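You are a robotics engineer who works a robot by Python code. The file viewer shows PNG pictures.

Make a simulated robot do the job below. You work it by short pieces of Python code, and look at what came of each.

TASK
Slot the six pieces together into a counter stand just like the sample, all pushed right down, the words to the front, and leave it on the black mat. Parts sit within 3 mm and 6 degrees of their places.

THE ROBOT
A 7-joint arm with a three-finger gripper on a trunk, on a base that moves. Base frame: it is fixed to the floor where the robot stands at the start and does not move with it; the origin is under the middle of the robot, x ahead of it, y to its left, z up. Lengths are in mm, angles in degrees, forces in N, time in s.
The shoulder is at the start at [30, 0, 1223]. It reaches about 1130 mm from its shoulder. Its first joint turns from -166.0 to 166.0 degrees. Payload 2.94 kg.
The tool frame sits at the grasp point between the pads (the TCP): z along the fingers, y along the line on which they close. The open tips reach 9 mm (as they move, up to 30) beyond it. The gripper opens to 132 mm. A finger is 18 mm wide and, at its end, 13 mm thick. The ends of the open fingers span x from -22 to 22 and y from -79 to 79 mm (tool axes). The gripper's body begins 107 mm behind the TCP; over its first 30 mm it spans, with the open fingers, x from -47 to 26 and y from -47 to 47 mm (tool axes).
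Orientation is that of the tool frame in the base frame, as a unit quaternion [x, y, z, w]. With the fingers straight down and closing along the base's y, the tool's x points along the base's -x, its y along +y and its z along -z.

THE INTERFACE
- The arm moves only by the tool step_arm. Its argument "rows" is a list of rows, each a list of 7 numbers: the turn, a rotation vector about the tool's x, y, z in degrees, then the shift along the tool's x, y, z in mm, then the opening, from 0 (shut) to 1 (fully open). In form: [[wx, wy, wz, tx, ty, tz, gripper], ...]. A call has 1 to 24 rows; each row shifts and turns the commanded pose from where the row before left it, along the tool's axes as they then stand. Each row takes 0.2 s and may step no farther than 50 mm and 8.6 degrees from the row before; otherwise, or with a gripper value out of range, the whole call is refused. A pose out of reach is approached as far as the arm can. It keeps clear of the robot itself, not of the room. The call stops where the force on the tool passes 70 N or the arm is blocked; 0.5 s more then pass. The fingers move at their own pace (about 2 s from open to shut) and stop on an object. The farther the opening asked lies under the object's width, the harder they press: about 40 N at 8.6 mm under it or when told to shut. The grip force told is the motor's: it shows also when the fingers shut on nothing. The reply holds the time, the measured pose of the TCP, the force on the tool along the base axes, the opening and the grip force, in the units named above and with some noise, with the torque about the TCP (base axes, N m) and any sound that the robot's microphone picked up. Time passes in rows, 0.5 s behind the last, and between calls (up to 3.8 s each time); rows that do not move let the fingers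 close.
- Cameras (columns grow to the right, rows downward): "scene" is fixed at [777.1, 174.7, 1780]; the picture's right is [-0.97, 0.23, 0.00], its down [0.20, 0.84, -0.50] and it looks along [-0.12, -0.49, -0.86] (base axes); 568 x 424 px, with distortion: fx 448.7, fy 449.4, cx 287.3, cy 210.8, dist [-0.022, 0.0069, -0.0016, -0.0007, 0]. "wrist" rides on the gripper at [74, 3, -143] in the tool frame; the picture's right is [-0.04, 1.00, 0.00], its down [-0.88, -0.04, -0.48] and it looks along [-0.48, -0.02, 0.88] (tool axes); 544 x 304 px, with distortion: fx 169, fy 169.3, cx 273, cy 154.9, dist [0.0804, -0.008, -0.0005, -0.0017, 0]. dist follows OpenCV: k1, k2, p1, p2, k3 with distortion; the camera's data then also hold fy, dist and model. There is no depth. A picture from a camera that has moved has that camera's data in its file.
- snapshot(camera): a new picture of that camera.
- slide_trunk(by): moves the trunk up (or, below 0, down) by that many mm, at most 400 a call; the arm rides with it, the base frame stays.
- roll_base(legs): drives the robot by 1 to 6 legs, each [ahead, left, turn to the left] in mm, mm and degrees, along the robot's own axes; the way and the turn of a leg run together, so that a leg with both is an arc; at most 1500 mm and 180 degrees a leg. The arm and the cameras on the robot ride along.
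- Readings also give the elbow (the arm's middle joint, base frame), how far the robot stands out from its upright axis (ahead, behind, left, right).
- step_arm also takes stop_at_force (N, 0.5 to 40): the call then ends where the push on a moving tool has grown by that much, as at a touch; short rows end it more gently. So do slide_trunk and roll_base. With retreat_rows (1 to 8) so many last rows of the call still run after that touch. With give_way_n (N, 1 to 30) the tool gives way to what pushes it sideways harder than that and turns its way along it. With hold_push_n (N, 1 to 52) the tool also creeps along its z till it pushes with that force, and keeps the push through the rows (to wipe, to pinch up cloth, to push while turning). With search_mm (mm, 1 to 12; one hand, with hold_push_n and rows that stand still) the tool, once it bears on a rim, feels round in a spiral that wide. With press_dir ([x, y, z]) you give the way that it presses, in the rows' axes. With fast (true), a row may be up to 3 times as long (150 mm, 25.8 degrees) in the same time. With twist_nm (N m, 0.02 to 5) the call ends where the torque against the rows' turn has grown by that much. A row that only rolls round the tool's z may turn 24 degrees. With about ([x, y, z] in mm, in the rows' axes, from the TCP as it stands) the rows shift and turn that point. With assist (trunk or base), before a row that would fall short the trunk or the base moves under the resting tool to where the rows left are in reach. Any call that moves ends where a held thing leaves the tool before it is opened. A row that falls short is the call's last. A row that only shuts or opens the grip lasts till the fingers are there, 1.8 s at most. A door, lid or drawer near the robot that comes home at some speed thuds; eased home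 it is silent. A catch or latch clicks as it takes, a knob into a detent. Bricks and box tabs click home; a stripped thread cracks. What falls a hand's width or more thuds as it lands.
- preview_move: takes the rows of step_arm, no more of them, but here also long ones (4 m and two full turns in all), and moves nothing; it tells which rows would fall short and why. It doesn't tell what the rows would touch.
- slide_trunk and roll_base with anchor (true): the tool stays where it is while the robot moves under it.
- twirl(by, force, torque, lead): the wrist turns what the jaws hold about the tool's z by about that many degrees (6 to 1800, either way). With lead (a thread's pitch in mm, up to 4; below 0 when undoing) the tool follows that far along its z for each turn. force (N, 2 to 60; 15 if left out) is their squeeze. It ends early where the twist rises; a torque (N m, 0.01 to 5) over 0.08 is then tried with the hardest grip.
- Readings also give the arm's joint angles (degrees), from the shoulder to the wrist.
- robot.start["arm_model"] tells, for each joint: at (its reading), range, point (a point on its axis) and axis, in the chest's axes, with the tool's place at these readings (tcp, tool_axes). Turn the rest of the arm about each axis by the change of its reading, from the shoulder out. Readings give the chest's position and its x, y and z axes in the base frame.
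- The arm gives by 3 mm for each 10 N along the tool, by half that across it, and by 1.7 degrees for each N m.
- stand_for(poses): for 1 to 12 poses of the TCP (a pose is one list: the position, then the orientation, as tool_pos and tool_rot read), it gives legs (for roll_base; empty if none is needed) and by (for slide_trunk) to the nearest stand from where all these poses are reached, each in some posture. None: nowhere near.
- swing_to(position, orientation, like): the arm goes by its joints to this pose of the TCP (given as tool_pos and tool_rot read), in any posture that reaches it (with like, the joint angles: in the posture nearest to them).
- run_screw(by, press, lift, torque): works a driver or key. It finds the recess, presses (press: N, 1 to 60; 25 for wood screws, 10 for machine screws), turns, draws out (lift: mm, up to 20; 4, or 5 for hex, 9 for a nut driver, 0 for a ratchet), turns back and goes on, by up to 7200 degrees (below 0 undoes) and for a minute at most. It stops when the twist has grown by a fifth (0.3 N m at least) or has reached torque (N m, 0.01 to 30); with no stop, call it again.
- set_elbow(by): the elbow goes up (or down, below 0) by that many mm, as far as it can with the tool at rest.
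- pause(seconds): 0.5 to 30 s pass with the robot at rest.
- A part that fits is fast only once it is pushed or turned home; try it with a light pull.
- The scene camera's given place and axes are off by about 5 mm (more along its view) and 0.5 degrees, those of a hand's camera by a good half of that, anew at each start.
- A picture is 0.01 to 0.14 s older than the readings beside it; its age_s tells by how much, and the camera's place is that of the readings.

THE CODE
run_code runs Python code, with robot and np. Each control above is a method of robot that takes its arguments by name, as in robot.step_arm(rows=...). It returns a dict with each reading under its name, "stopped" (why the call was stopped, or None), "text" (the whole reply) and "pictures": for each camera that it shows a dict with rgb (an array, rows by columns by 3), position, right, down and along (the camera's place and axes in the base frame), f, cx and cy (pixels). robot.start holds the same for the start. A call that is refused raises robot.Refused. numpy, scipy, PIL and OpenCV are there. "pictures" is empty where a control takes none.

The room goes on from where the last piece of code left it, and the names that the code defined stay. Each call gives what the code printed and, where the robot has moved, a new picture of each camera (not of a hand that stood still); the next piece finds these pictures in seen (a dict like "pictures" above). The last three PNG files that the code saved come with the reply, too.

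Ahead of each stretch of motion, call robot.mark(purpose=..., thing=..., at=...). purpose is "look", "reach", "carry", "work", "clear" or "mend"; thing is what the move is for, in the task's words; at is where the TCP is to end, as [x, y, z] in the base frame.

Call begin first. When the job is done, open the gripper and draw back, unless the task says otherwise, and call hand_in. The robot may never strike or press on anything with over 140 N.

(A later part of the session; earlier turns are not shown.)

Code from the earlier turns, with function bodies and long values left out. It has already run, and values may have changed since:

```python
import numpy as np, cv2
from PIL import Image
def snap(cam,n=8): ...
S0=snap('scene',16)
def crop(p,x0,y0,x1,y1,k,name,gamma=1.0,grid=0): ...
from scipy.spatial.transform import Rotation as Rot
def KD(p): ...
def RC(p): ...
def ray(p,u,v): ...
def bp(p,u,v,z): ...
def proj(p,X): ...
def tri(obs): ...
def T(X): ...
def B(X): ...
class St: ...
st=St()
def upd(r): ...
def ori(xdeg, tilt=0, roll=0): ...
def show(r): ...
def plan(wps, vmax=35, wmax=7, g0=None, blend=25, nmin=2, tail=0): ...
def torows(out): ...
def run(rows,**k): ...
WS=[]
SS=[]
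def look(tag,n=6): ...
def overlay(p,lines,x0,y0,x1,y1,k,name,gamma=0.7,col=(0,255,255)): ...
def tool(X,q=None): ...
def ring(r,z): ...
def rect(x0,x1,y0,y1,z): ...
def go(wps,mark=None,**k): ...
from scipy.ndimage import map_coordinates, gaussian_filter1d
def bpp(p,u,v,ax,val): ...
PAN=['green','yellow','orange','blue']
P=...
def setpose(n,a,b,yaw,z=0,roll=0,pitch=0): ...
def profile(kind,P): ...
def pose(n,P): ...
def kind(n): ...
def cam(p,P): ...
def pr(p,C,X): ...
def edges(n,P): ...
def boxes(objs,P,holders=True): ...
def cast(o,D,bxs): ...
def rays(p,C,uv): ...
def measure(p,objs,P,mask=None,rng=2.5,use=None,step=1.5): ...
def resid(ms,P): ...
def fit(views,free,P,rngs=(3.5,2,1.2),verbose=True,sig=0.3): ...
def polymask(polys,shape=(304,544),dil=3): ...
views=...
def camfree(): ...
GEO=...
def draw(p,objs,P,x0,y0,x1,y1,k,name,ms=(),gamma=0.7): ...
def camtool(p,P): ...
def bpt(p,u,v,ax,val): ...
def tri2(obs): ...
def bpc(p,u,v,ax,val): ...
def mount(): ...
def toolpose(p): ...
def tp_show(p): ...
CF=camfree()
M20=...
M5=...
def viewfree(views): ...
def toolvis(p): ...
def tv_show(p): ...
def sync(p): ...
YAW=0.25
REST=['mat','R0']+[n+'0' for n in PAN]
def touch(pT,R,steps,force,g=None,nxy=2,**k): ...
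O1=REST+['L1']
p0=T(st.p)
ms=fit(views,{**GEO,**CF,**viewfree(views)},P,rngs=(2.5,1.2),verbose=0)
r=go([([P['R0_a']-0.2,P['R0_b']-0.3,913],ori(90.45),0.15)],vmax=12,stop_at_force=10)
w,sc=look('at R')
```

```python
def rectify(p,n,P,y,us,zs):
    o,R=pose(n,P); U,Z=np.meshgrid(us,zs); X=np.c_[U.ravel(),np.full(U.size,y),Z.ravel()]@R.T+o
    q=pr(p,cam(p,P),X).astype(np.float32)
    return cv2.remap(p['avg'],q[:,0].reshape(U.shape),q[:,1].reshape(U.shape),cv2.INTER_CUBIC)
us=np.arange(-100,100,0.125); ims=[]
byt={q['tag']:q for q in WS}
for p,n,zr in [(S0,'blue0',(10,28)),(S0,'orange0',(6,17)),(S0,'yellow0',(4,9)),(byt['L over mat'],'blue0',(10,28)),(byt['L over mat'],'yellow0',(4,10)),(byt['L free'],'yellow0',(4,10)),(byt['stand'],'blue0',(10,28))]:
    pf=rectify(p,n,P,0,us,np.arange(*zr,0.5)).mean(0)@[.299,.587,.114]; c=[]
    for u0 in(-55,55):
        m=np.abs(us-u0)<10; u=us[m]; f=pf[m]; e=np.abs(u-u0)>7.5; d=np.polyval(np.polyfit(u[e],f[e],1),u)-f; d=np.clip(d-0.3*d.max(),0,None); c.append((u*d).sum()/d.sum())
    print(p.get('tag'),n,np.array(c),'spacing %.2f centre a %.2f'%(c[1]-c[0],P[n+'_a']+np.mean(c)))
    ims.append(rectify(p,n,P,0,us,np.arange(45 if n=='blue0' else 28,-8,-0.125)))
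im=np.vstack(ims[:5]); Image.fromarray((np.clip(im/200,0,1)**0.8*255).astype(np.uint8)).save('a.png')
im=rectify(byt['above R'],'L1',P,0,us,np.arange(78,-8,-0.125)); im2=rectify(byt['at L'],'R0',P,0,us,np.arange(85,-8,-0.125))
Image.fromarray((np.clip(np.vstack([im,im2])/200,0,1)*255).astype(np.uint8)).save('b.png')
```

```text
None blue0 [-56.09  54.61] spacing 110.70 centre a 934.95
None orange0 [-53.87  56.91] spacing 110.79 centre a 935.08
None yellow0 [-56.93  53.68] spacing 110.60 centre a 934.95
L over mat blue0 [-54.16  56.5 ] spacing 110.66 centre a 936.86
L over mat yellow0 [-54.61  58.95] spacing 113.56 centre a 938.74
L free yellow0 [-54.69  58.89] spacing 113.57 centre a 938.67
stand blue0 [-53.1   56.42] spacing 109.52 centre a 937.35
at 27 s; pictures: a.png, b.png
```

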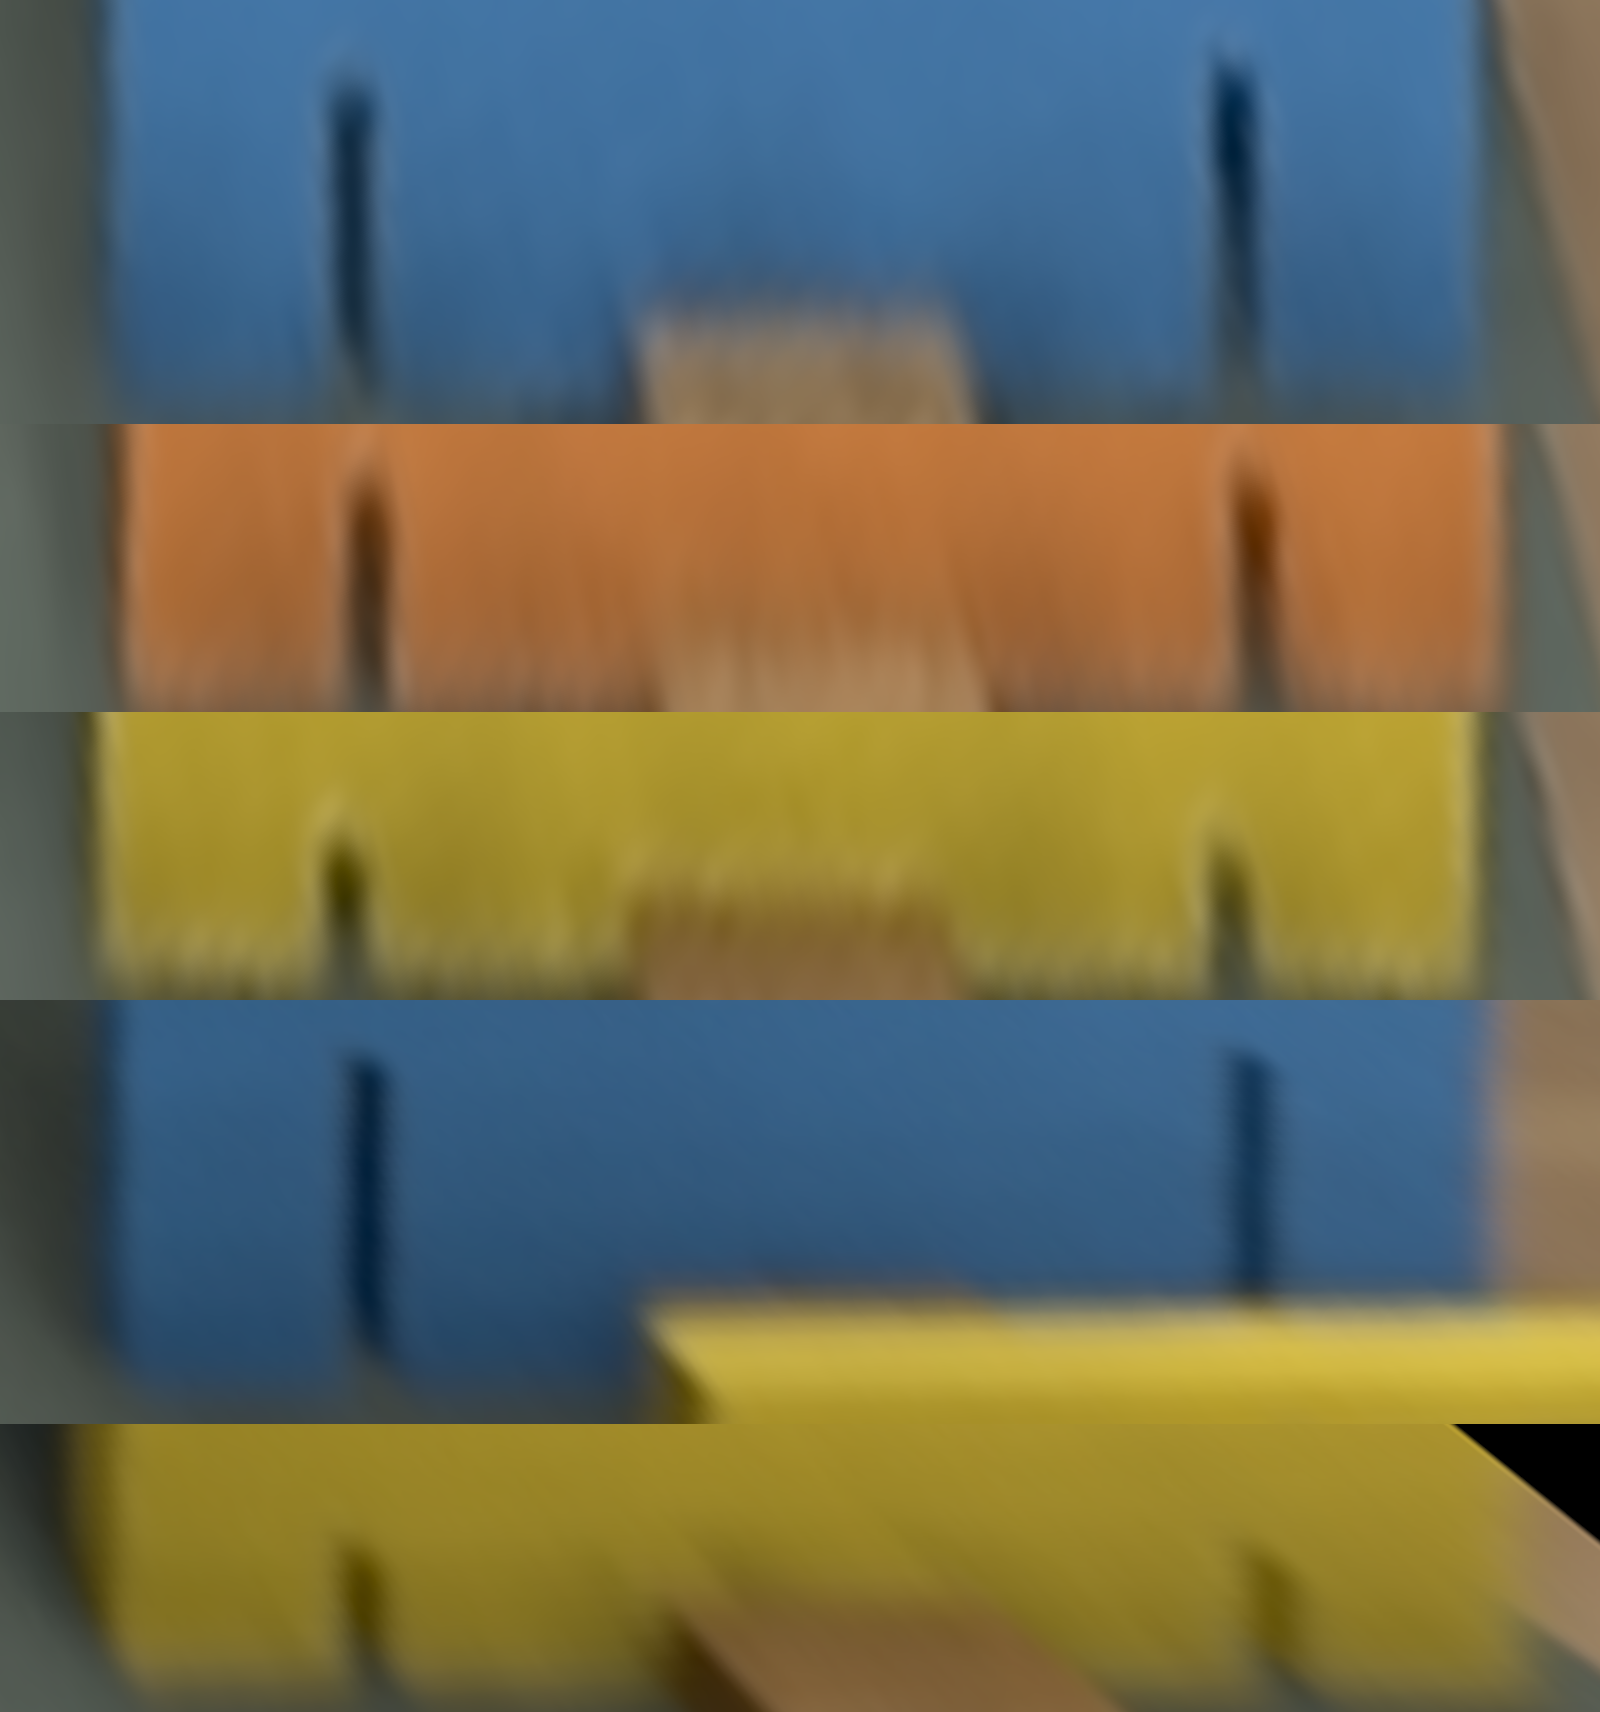

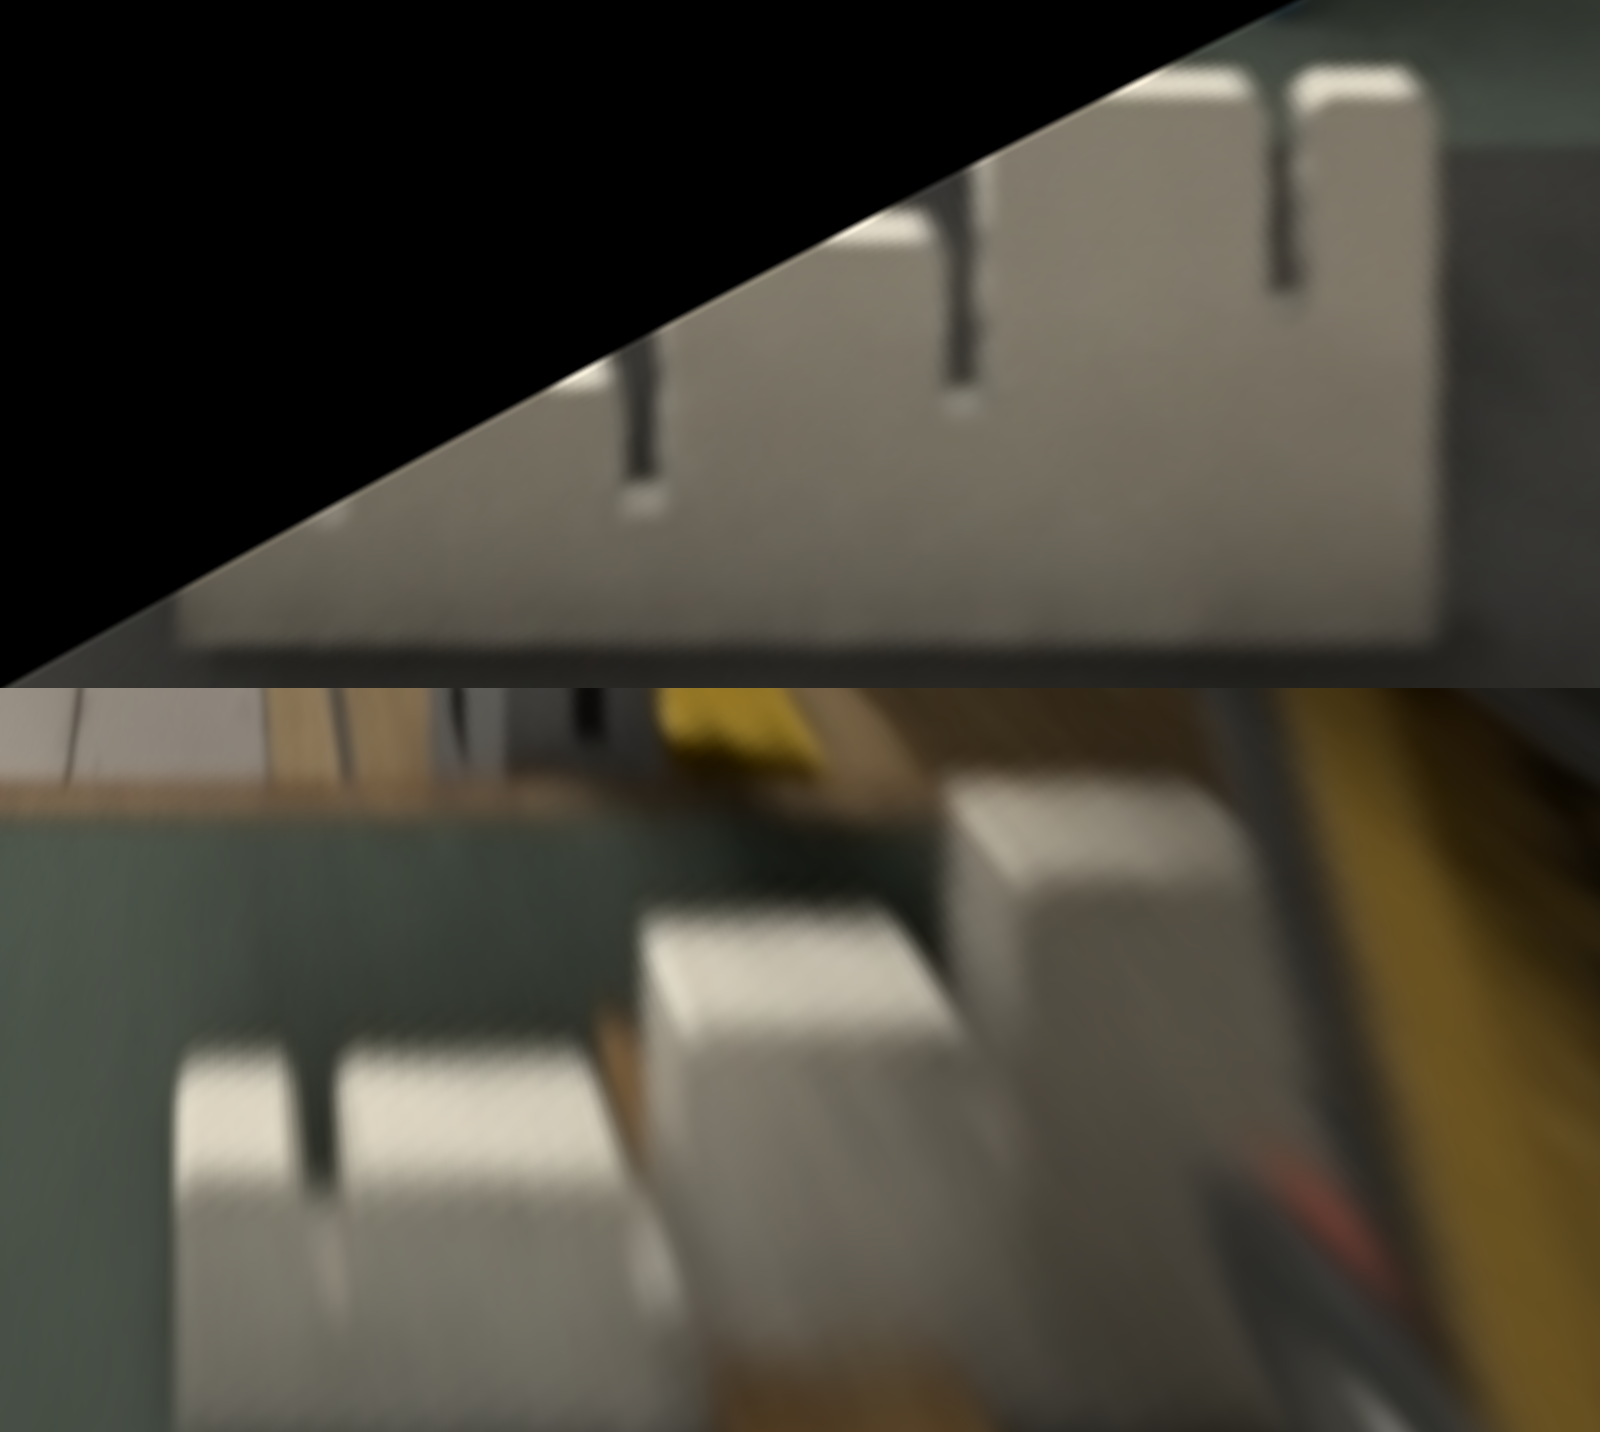

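```python
# panels: keep only the scene picture for their outline, the wrist sees their dark end faces badly
NOP=lambda v:(v[0],v[1],v[2],[n for n in (v[3] if len(v)>3 else v[1]) if v[0]['f']>200 or kind(n) in('mat','L','R')])
views=[NOP(v) for v in views]
views.append((WS[-1],O1,M20,['mat','R0','L1']))
for n in PAN: P[n+'0_a']=934.5
P['PL']=170; GEO['t']=(5.7,.15); GEO['sw']=(6.6,.3)
robot.mark(purpose='reach',thing='second side piece',at=st.p.tolist())
r=run([[0,0,0,0,0,0,0.0],[0,0,0,0,0,0,0.0]])
w,sc=look('grip R')
views.append((WS[-1],O1,M5,['mat','L1']))
ms=fit(views,{**GEO,**CF,**viewfree(views)},P,rngs=(2.5,1.2)); tv_show(WS[-2]); tv_show(WS[-1])
o,R=toolvis(WS[-1]); print('R in tool',R.T@(pose('R0',P)[0]-o))
if 4.5<st.r['grip_width']<6:
    sync(WS[-1]); p0=T(st.p); ta=P['L1_a']-110.2; tb=P['L1_b']+(p0[1]-P['R0_b'])
    r=go([(p0+[0.5,0,48],ori(90.4),0),([ta,tb,p0[2]+48],ori(90.4),0),([ta,tb,p0[2]+6],ori(90.4),0)],('carry','second side piece',[ta,tb,p0[2]]),vmax=26,blend=20)
    w,sc=look('R over mat'); tp_show(w)
```

```text
stop: None | T [ 407.91 -410.85  915.9 ] yaw(y-axis) 0.54 z-axis [0.001, -0.0044, -1.0] F [ 0.38 -1.1  -0.4 ] M [0.02, -0.0, 0.01] w 5.3 ff 38.2 t 28.2
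zt 862.46(2.45); mat_a 663.89(0.41); mat_b -431.76(1.18); mat_yaw -0.05(0.07); mat_w 299.34(0.34); mat_d 318.67(0.38); PL 169.32(0.45); sp 110.06(1.26); SL 155.49(0.21); pitch 39.99(0.06); s0 17.75(0.09); h0 31.67(0.13); h1 49.80(0.15); h2 67.61(0.13); green_h 58.95(1.31); yellow_h 74.83(1.17); orange_h 94.79(1.39); blue_h 117.16(1.04); t 5.38(0.08); bl_w 0.25(0.03); bl_s -0.04(0.03); blp_w 0.00(0.30); blp_s 0.02(0.13); L0_a 469.31(0.36); L0_b -411.46(1.15); L0_yaw -90.09(0.08); R0_a 409.39(0.37); R0_b -411.63(1.15); R0_yaw -90.08(0.08); green0_a 933.58(0.66); green0_b -392.61(1.36); green0_yaw 0.02(0.12); yellow0_a 933.39(0.66); yellow0_b -462.22(1.37); yellow0_yaw -0.05(0.12); orange0_a 934.00(0.65); orange0_b -322.87(1.36); orange0_yaw -0.10(0.11); blue0_a 933.49(0.67); blue0_b -532.27(1.39); blue0_yaw -0.06(0.13); sw 6.08(0.09); L1_a 719.41(0.43); L1_b -413.75(1.20); L1_yaw -90.08(0.08); cs_x -8.53(1.52); cs_rx 0.24(0.08); cw_x -0.16(0.29); cw_rx -0.14(0.04); cs_y -2.95(1.82); cs_ry -0.40(0.08); cw_y 0.64(1.05); cw_ry -0.17(0.05); cs_z 0.55(2.68); cs_rz -0.14(0.07); cw_z -3.76(2.50); cw_rz 0.04(0.07)
S/mat n166 0.13; S/L0 n68 0.14; S/R0 n64 0.12; S/green0 n100 0.16; S/yellow0 n106 0.08; S/orange0 n119 0.10; S/blue0 n121 0.14; start/mat n14 0.13; start/L0 n23 0.15; start/R0 n21 0.14; off shelf/mat n79 0.09; off shelf/L0 n67 0.14; off shelf/R0 n40 0.14; stand/mat n107 0.11; stand/L0 n11 0.29; stand/R0 n2 0.07; above L/mat n124 0.12; above L/L0 n106 0.11; above L/R0 n68 0.12; at L/mat n102 0.11; at L/L0 n151 0.16; at L/R0 n123 0.14; grip L/mat n108 0.10; grip L/R0 n147 0.11; L over mat/mat n186 0.12; L over mat/R0 n79 0.10; L free/mat n191 0.11; L free/R0 n76 0.11; L free/L1 n203 0.15; S/L1 n28 0.20; above R/mat n114 0.12; above R/R0 n129 0.10; above R/L1 n227 0.14; S/L1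 n73 0.19; at R/mat n111 0.11; at R/R0 n138 0.16; at R/L1 n61 0.08; grip R/mat n117 0.10; grip R/L1 n62 0.07
at R tool by vision [ 408.74 -411.41  914.67] yaw(y) 0.15 lean deg [0.1  0.01]
grip R tool by vision [ 408.46 -410.53  914.83] yaw(y) 0.38 lean deg [-0.09 -0.24]
R in tool [-0.88  1.   52.37]
stop: None | T [ 610.2  -416.19  920.5 ] yaw(y-axis) 0.38 z-axis [0.0003, 0.0028, -1.0] F [ 0.27 -0.67  0.2 ] M [-0.01, 0.02, 0.01] w 5.3 ff 38.0 t 31.4
tool by cam [ 609.71 -416.    921.73] yaw(y) 0.47 lean deg [0.07 0.02]
at 31 s; pictures: scene, wrist
```

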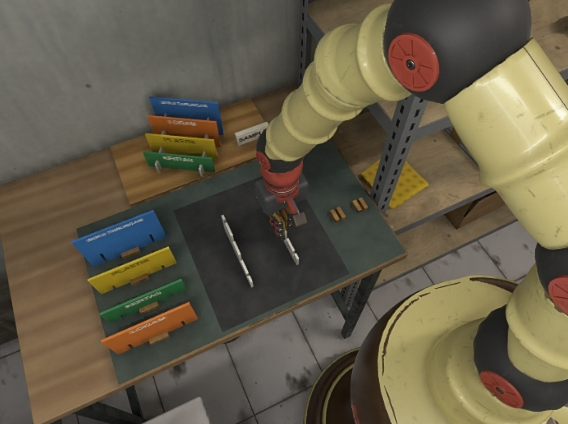

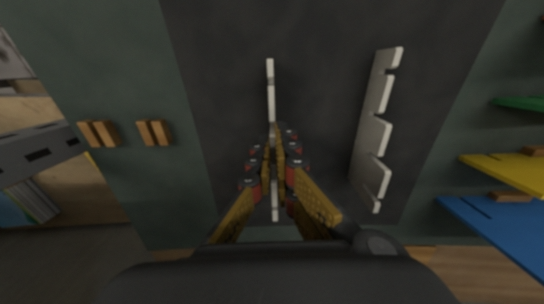

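```python
PAN0=[n+'0' for n in PAN]
setpose('R1',610.3,-416.5,-90,z=6.5); O2=['mat','L1','R1']+PAN0
w=WS[-1]; sc=SS[-1]
vv=views+[(w,O2,M5,['mat','L1','R1']),(sc,O2,polymask([[(250,150),(320,150),(320,238),(250,243)]],(424,568)),['L1','R1'])]
ms=fit(vv,{**GEO,**CF,**viewfree(vv),'R1_a':5,'R1_b':5,'R1_yaw':2,'R1_z':(6.5,.5),'R1_pit':(0,.2),'R1_roll':(0,.15)},P,rngs=(2.5,1.2),verbose=0); tv_show(w)
def ps(n): print(n,np.array([P[n+'_'+k] for k in('a','b','z','yaw','pit','roll')]))
ps('L1');ps('R1')
o,R=toolvis(w); print('R in tool',R.T@(pose('R1',P)[0]-o))
draw(w,O2,P,250,35,420,235,7,'a.png',ms)
```

```text
R over mat tool by vision [ 609.78 -415.92  921.86] yaw(y) 0.44 lean deg [0.18 0.08]
L1 [ 719.5  -414.03    0.    -90.1     0.      0.  ]
R1 [ 610.04 -416.04    6.64  -90.17    0.02    0.1 ]
R in tool [-0.2   0.09 52.89]
at 31 s; pictures: a.png
```

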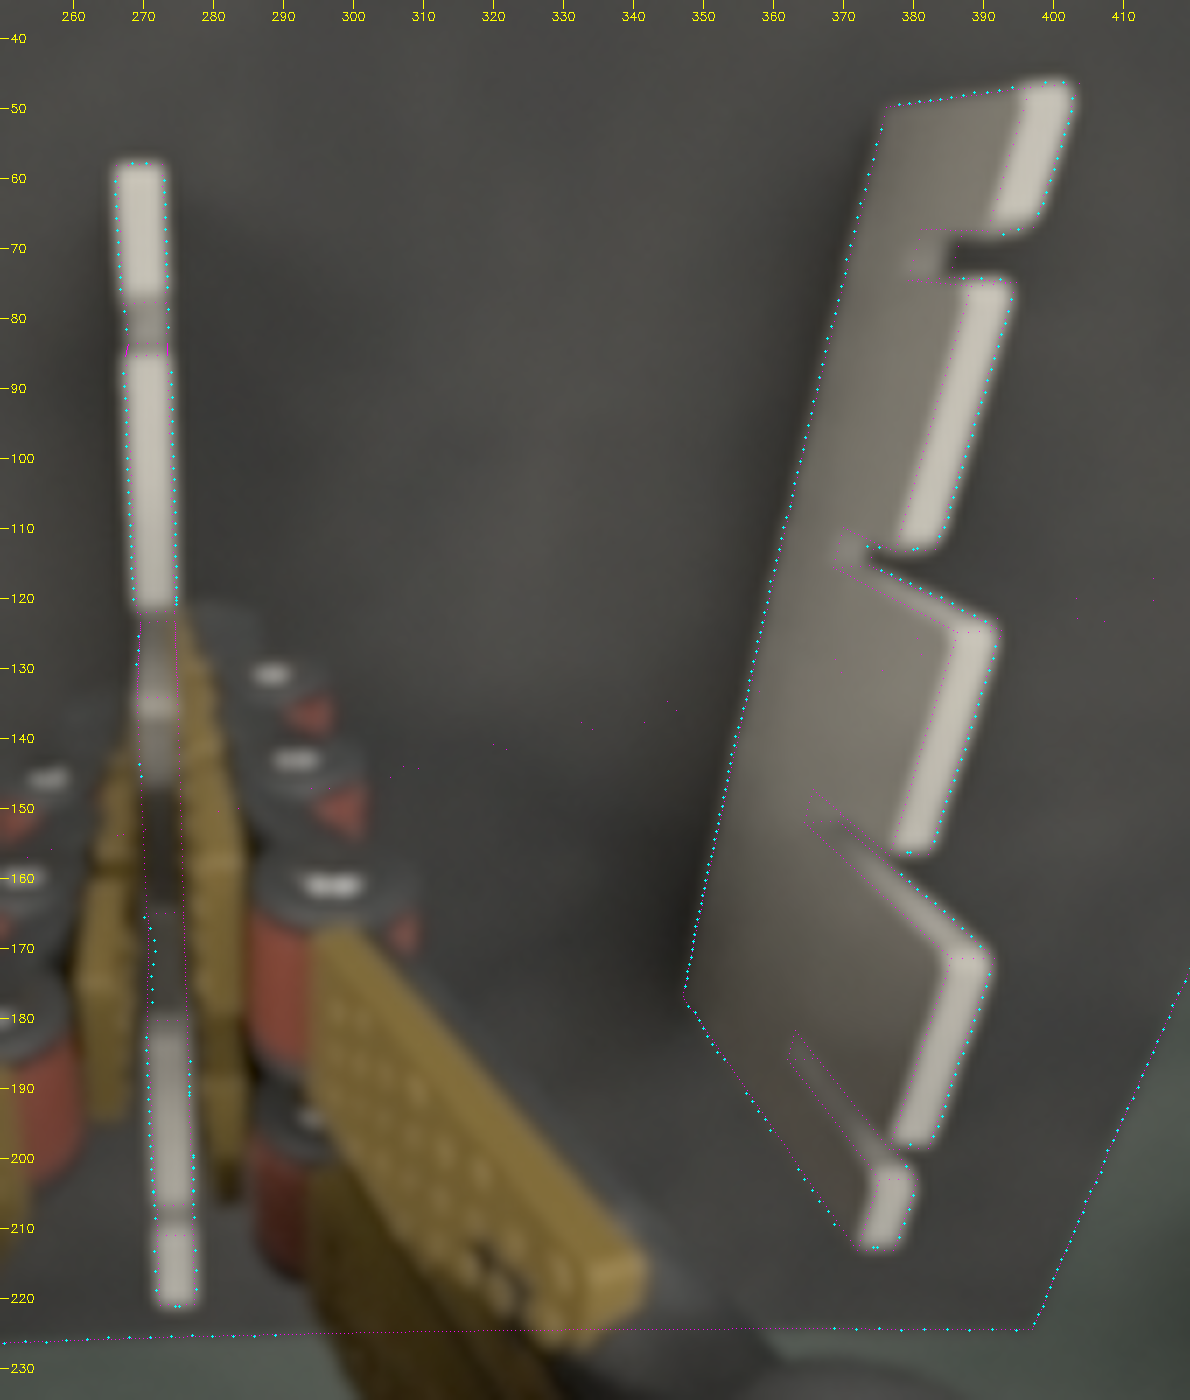

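```python
def nudge(d,rot=(0,0,0),n=3,g=None,**k):
    # shift (table axes) and turn (table axes, deg) from where the tool is
    Rd=Rot.from_rotvec(B(np.radians(rot))); out=[(st.p+B(d)*(i+1)/n,Rot.from_rotvec(Rd.as_rotvec()*(i+1)/n)*st.R,st.g if g is None else g) for i in range(n)]
    return run(torows(out),**k)
def quick(vs,free,rngs=(2.5,1.2),verbose=0):
    return fit(vs,{**viewfree(vs),**free},P,rngs=rngs,verbose=verbose)
r=nudge([-0.6,2.2,-5.0],(0,0.1,0.05))
w,sc=look('R low'); tp_show(w)
setpose('R1',609.5,-414,-90.1,z=1.6)
ms=quick([(w,O2,M5,['mat','L1','R1'])],{'R1_a':5,'R1_b':5,'R1_yaw':2,'R1_z':(1.6,1),'R1_pit':(0,.2),'R1_roll':(0,.15)}); tv_show(w); ps('L1'); ps('R1')
o,R=toolvis(w); print('R in tool',R.T@(pose('R1',P)[0]-o))
```

```text
stop: None | T [ 609.82 -413.14  916.8 ] yaw(y-axis) 0.38 z-axis [0.0, 0.0, -1.0] F [-0.3   0.98 -0.5 ] M [0.01, -0.02, 0.03] w 5.3 ff 37.7 t 32.3
tool by cam [ 608.87 -412.98  916.18] yaw(y) 0.41 lean deg [0.11 0.16]
R low tool by vision [ 609.13 -413.51  916.58] yaw(y) 0.46 lean deg [0.17 0.08]
L1 [ 719.5  -414.03    0.    -90.1     0.      0.  ]
R1 [ 609.28 -413.6     1.49  -90.16    0.1     0.05]
R in tool [-0.17 -0.01 52.76]
at 32 s; pictures: scene, wrist
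```

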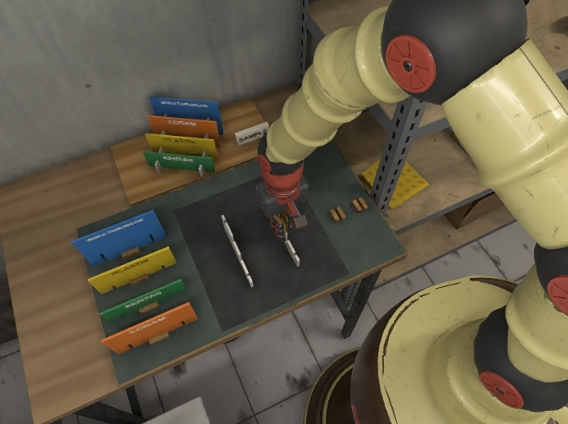

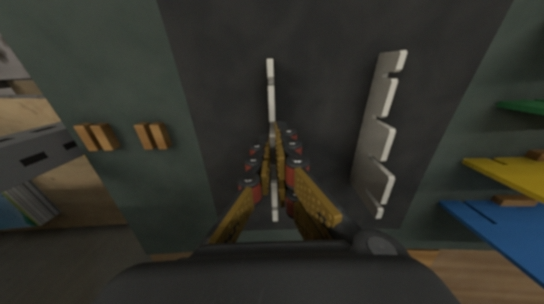

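```python
r=nudge([0,-0.2,-3.5],n=7,stop_at_force=2.0)
w,sc=look('R down'); tp_show(w)
P['R1_z']=0
ms=quick([(w,O2,M5,['mat','L1','R1'])],{'R1_a':5,'R1_b':5,'R1_yaw':2,'R1_z':(0,1),'R1_pit':(0,.2),'R1_roll':(0,.15)}); tv_show(w); ps('L1'); ps('R1')
```

```text
stop: stopped in row 5: the force on the tool changed by as much as was asked; the commanded pose now lies on the row's line, as far along as the tool got | T [ 609.2  -411.27  914.5 ] yaw(y-axis) 0.38 z-axis [0.0003, 0.0028, -1.0] F [-0.28 -0.35 -0.3 ] M [-0.01, -0.01, -0.03] w 5.3 ff 38.4 t 33.9
tool by cam [ 609.59 -413.06  914.16] yaw(y) 0.50 lean deg [ 0.13 -0.02]
R down tool by vision [ 609.36 -412.33  914.7 ] yaw(y) 0.47 lean deg [0.17 0.13]
L1 [ 719.5  -414.03    0.    -90.1     0.      0.  ]
R1 [ 609.56 -412.52   -0.44  -90.13    0.11    0.05]
at 34 s; pictures: scene, wrist
```

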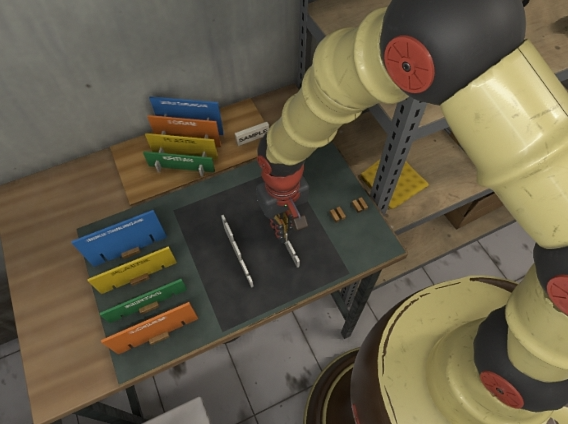

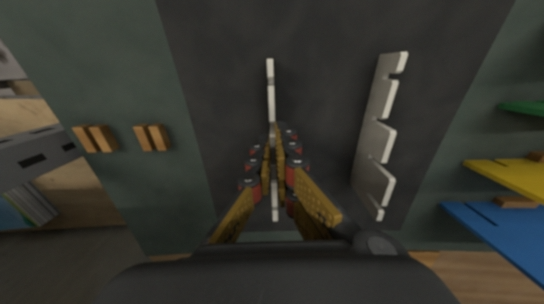

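```python
r=nudge([-0.1,-1.2,0],n=2)
w,sc=look('R down2'); tp_show(w)
ms=quick([(w,O2,M5,['mat','L1','R1'])],{'R1_a':5,'R1_b':5,'R1_yaw':2,'R1_z':(0,1),'R1_pit':(0,.2),'R1_roll':(0,.15)}); tv_show(w); ps('L1'); ps('R1')
```

```text
stop: None | T [ 609.79 -414.26  914.6 ] yaw(y-axis) 0.63 z-axis [0.0013, -0.0015, -1.0] F [0.12 0.59 2.6 ] M [-0.1, 0.02, -0.01] w 5.3 ff 38.3 t 34.5
tool by cam [ 608.47 -412.03  914.61] yaw(y) 0.49 lean deg [ 0.12 -0.06]
R down2 tool by vision [ 609.16 -413.36  914.46] yaw(y) 0.48 lean deg [ 0.17 -0.06]
L1 [ 719.5  -414.03    0.    -90.1     0.      0.  ]
R1 [ 609.29 -413.48   -0.51  -90.11    0.11    0.05]
at 35 s; pictures: scene, wrist
```

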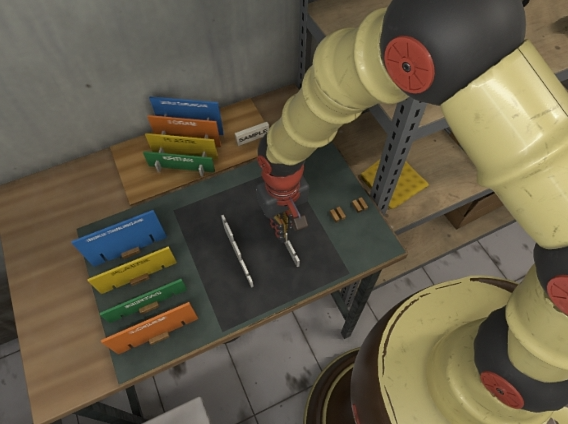

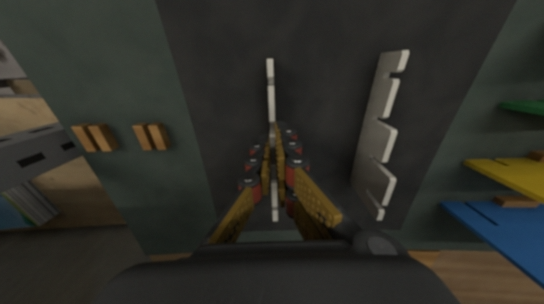

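```python
robot.mark(purpose='clear',thing='second side piece',at=B([609.3,-413.4,995]).tolist())
r=run([[0,0,0,0,0,0,0.15]])
w,sc=look('R free')
setpose('R1',P['R1_a'],P['R1_b'],P['R1_yaw']); GEO.update(R1_a=5,R1_b=5,R1_yaw=2)
views.append((w,O2,M20,['mat','L1','R1']))
ms=fit(views,{**GEO,**CF,**viewfree(views)},P,rngs=(2,1.2),verbose=0); tv_show(w); ps('L1'); ps('R1'); ps('green0')
if abs(P['R1_a']-609.3)<1.5 and st.r['grip_width']>18:
    sync(w); p0=T(st.p); g=np.array([P['green0_a'],P['green0_b'],P['zt']+57]); Rg=ori(180.5+P['green0_yaw'])
    r=go([([p0[0],p0[1],1000],st.R,0.15),([g[0],g[1],1000],Rg,0.15),(g,Rg,0.15)],('reach','green panel'),vmax=28,wmax=8,blend=20)
    w,sc=look('at green'); tp_show(w)
    draw(w,O2,P,120,0,420,304,5,'a.png')
```

```text
stop: None | T [ 610.37 -413.46  913.5 ] yaw(y-axis) 0.38 z-axis [-0.0082, 0.0037, -1.0] F [-0.69 -0.36  0.2 ] M [-0.02, -0.02, -0.03] w 19.8 ff 0.1 t 35.5
R free tool by vision [ 608.85 -414.05  913.79] yaw(y) 0.48 lean deg [-0.29  0.24]
L1 [ 719.24 -413.94    0.    -90.09    0.      0.  ]
R1 [ 608.66 -414.15    0.    -90.07    0.      0.  ]
green0 [ 933.33 -392.9     0.     -0.03    0.      0.  ]
stop: None | T [ 932.65 -390.86  921.7 ] yaw(y-axis) 90.56 z-axis [0.0062, 0.0014, -1.0] F [-0.2  -0.47 -0.6 ] M [0.01, -0.0, 0.01] w 19.8 ff 0.1 t 39.9
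tool by cam [ 933.98 -391.5   920.94] yaw(y) 90.55 lean deg [0.25 0.05]
at 40 s; pictures: scene, wrist, a.png
```

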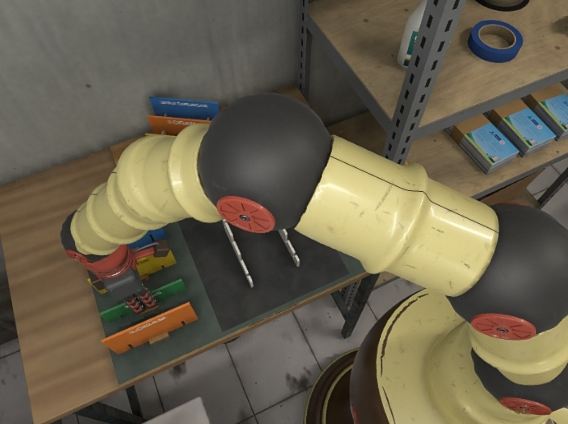

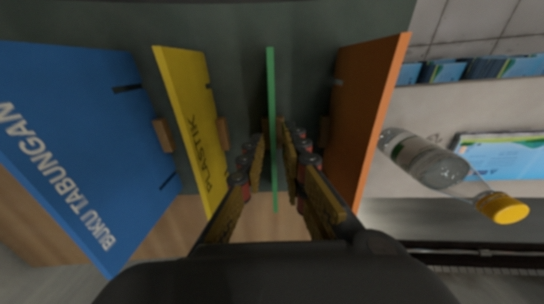

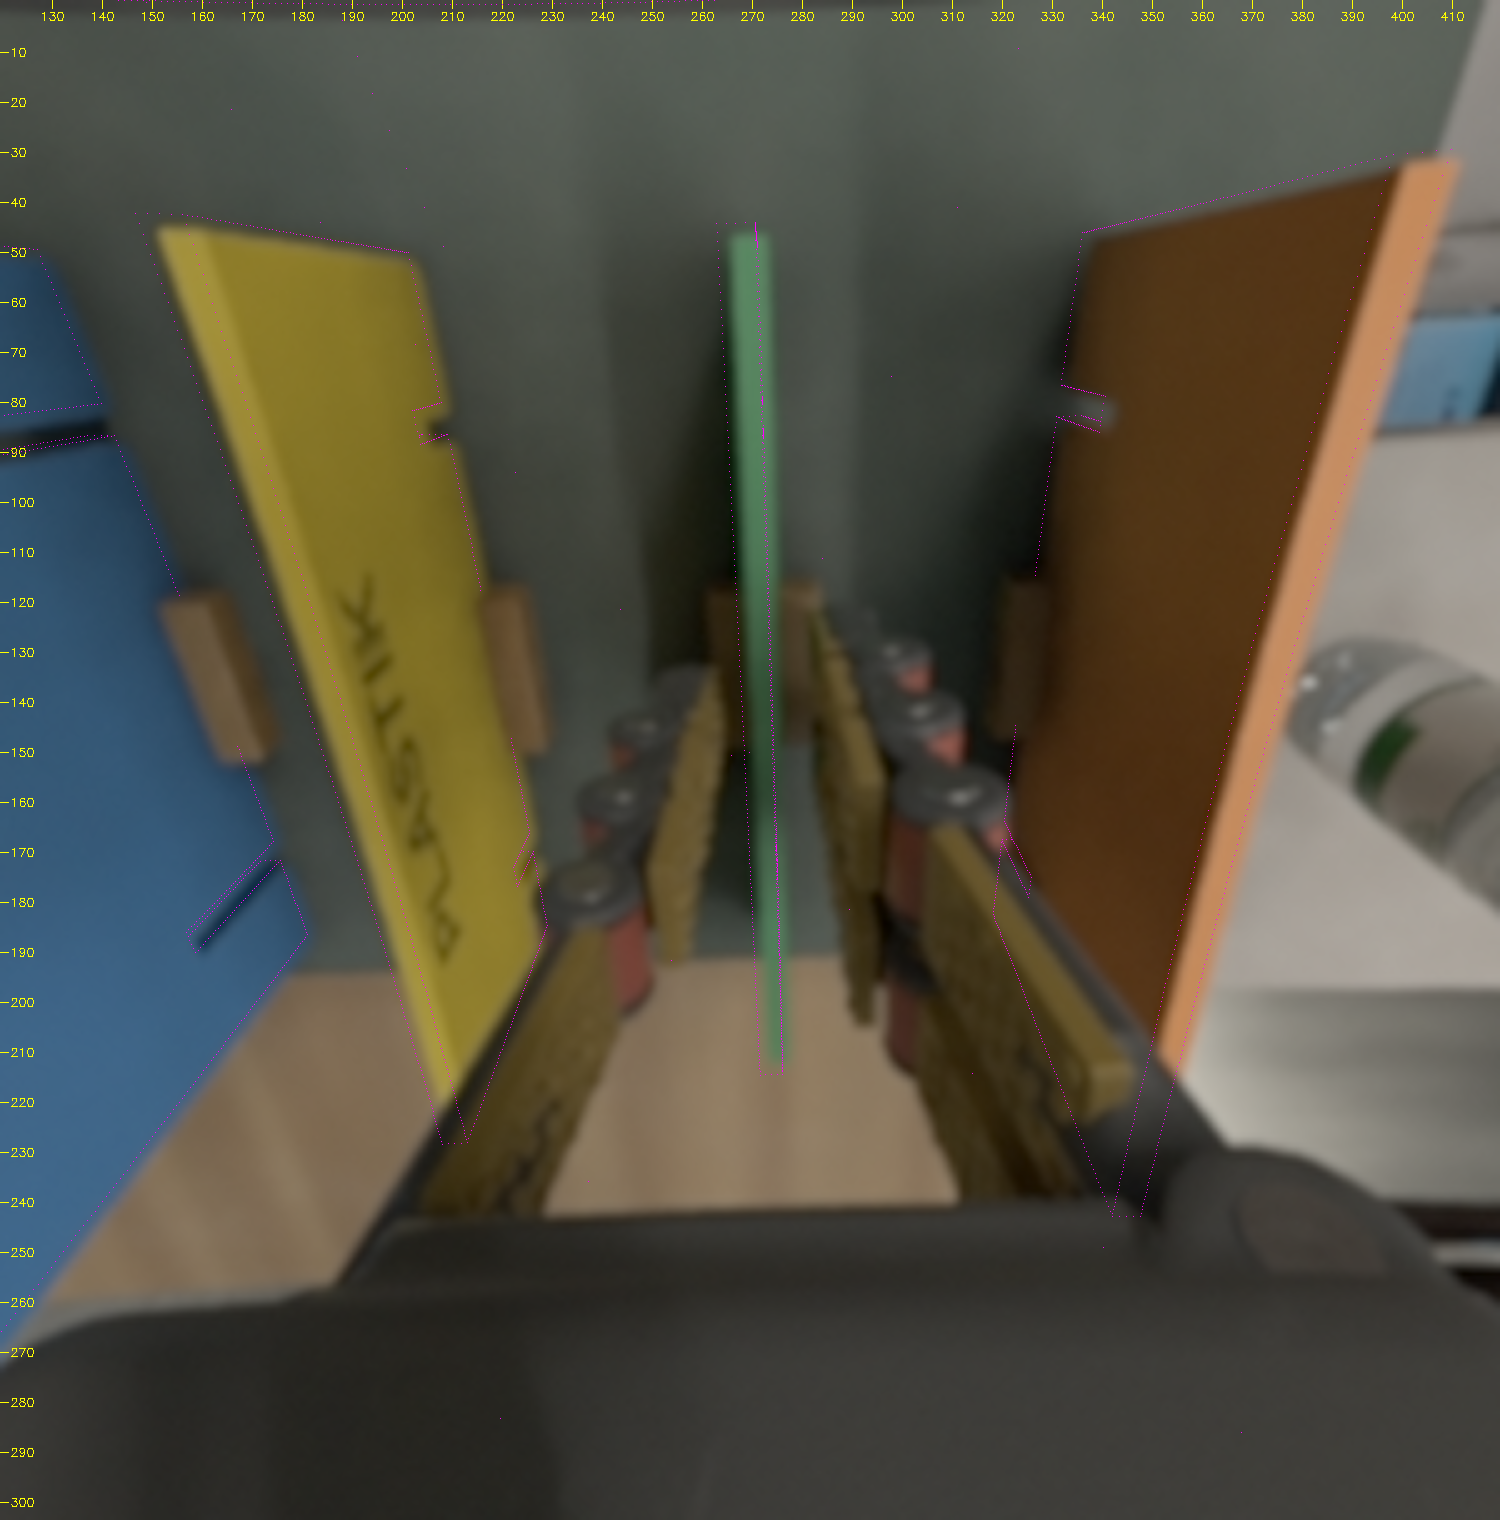

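```python
def measure(p,objs,P,mask=None,rng=2.5,use=None,step=1.5):
    C=cam(p,P); bxs=boxes(objs,P); im=p['avg']; H,W=im.shape[:2]; out=[]
    for n in (use or objs):
        E0,E1,N0,N1=edges(n,P); I=[];F=[];Q=[];NN=[]
        for i in range(len(E0)):
            v=C[0]-E0[i]
            if (v@N0[i]>0)==(v@N1[i]>0): continue
            if min(((np.array([E0[i],E1[i]])-C[0])@C[1][2]))<30: continue
            q=pr(p,C,np.array([E0[i],E1[i]])); ln=min(600,np.linalg.norm(q[1]-q[0]))
            if ln<2.2: continue
            f=np.linspace(.4,.6,4) if ln<10 else np.linspace(2.2/ln,1-2.2/ln,max(2,int((ln-4)/(step if n!='mat' else 3))))
            X=E0[i]+f[:,None]*(E1[i]-E0[i]); q=pr(p,C,X); tg=pr(p,C,X+1e-3*(E1[i]-E0[i]))-q; tg/=np.linalg.norm(tg,axis=1)[:,None]; nr=np.c_[tg[:,1],-tg[:,0]]
            if n!='mat': nr*=np.sign(((pr(p,C,X+0.1*(N0[i]+N1[i]))-q)*nr).sum(1))[:,None]
            c=(X-C[0])@C[1].T
            ok=(q[:,0]>5)&(q[:,0]<W-6)&(q[:,1]>5)&(q[:,1]<H-6)&(np.hypot(c[:,0],c[:,1])<2*c[:,2])
            if not ok.any(): continue
            f,X,q,nr=f[ok],X[ok],q[ok],nr[ok]; ok=np.ones(len(f),bool); dist=np.linalg.norm(X-C[0],axis=1)
            if mask is not None: ok&=~mask[np.round(q[:,1]).astype(int),np.round(q[:,0]).astype(int)]
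            w0=None
            for off in (0.3,1.5,2.8):
                d,wh=cast(C[0],rays(p,C,q+off*nr),bxs); w0=wh if w0 is None else w0
                ok&=(wh==w0)&(wh!=n)&(wh!='holder')&(d>dist+4)
            for off in (0.3,1.5): ok&=cast(C[0],rays(p,C,q-off*nr*(2 if n=='mat' else 1)),bxs)[1]==('' if n=='mat' else n)
            for j in np.where(ok)[0]:
                sx=np.arange(-rng-1.5,rng+1.51,0.25); xy=q[j]+sx[:,None]*nr[j]
                pf=cv2.remap(im,xy[None,:,0].astype(np.float32),xy[None,:,1].astype(np.float32),cv2.INTER_LINEAR)[0]
                g=gaussian_filter1d(pf,2.0,axis=0,order=1,mode='nearest'); gy=g@np.array([.299,.587,.114])
                gm=3*(-gy if kind(n) in('L','R') else np.abs(gy))
                k=6+np.argmax(gm[6:-6])
                if k in(6,len(gm)-7) or gm[k]<(1.5 if n=='mat' else 3): continue
                dk=0.5*(gm[k-1]-gm[k+1])/(gm[k-1]-2*gm[k]+gm[k+1]-1e-9)
                I.append(i);F.append(f[j]);Q.append(q[j]+(sx[k]+dk*.25)*nr[j]);NN.append(nr[j])
        if I: out.append((p,n,np.array(I),np.array(F),np.array(Q),np.array(NN)))
    return out
w=WS[-1]
P['cw_y']=2.0; P['vat green_y']=-1; P['vat green_x']=-.5
views.append((w,O2,M20,PAN0))
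for n in PAN: GEO[n+'0_roll']=(0,.5); GEO[n+'_d']=(P[n+'_d'],1.5)
CF['cw_y']=(1,2)
ms=fit(views,{**GEO,**CF,**viewfree(views)},P,rngs=(3,1.5,1.2)); tv_show(w)
o,R=toolvis(w); print('in tool',R.T@(pose('green0',P)[0]-o))
draw(w,O2,P,0,0,420,304,4,'a.png',ms)
```

```text
zt 861.55(2.74); mat_a 663.87(0.32); mat_b -430.76(0.46); mat_yaw -0.03(0.06); mat_w 299.39(0.29); mat_d 318.60(0.33); PL 169.10(0.27); sp 108.41(0.23); SL 155.36(0.18); pitch 39.92(0.05); s0 17.87(0.06); h0 31.38(0.09); h1 49.43(0.10); h2 67.28(0.10); green_h 53.44(0.40); yellow_h 74.11(0.59); orange_h 93.82(0.29); blue_h 116.57(0.25); t 5.51(0.06); bl_w 0.22(0.03); bl_s -0.04(0.03); blp_w 0.09(0.04); blp_s 0.06(0.04); L0_a 469.29(0.33); L0_b -410.50(0.51); L0_yaw -90.07(0.07); R0_a 409.33(0.35); R0_b -410.65(0.54); R0_yaw -90.04(0.07); green0_a 933.43(0.45); green0_b -391.53(0.56); green0_yaw -0.01(0.08); yellow0_a 933.54(0.48); yellow0_b -461.38(0.54); yellow0_yaw -0.02(0.08); orange0_a 933.75(0.44); orange0_b -321.78(0.52); orange0_yaw -0.15(0.08); blue0_a 933.66(0.52); blue0_b -531.51(0.60); blue0_yaw -0.20(0.11); sw 6.11(0.07); L1_a 719.37(0.33); L1_b -412.66(0.44); L1_yaw -90.08(0.07); R1_a 608.69(0.31); R1_b -412.96(0.47); R1_yaw -90.04(0.07); green0_roll 0.10(0.25); green_d 14.28(0.17); yellow0_roll -0.04(0.27); yellow_d 15.53(0.15); orange0_roll 0.04(0.09); orange_d 27.80(0.16); blue0_roll -0.11(0.14); blue_d 39.55(0.16); cs_x -6.56(1.20); cs_rx 0.24(0.08); cw_x -0.19(0.25); cw_rx -0.13(0.03); cs_y -1.84(1.88); cs_ry -0.31(0.07); cw_y -0.65(1.32); cw_ry -0.18(0.04); cs_z 1.08(2.45); cs_rz -0.11(0.06); cw_z -3.30(2.42); cw_rz 0.06(0.06)
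S/mat n166 0.13; S/L0 n79 0.12; S/R0 n80 0.16; S/green0 n75 0.13; S/yellow0 n115 0.09; S/orange0 n122 0.14; S/blue0 n92 0.14; start/mat n14 0.10; start/L0 n29 0.21; start/R0 n27 0.14; off shelf/mat n78 0.11; off shelf/L0 n78 0.14; off shelf/R0 n47 0.13; stand/mat n107 0.12; stand/L0 n13 0.30; stand/R0 n4 0.06; above L/mat n124 0.12; above L/L0 n128 0.11; above L/R0 n71 0.12; at L/mat n100 0.11; at L/L0 n159 0.15; at L/R0 n132 0.13; grip L/mat n108 0.11; grip L/R0 n155 0.11; L over mat/mat n186 0.11; L over mat/R0 n80 0.10; L free/mat n191 0.12; L free/R0 n76 0.13; L free/L1 n217 0.13; S/L1 n35 0.15; above R/mat n114 0.13; above R/R0 n137 0.09; above R/L1 n240 0.15; S/L1 n86 0.16; at R/mat n111 0.12; at R/R0 n149 0.14; at R/L1 n61 0.07; grip R/mat n117 0.11; grip R/L1 n62 0.08; R free/mat n187 0.12; R free/L1 n231 0.12; R free/R1 n212 0.13; at green/green0 n154 0.15; at green/yellow0 n200 0.08; at green/orange0 n107 0.13; at green/blue0 n152 0.16
at green tool by vision [ 934.03 -391.84  920.63] yaw(y) 90.57 lean deg [ 0.29 -0.04]
in tool [ 0.9   0.36 59.07]
at 40 s; pictures: a.png
```

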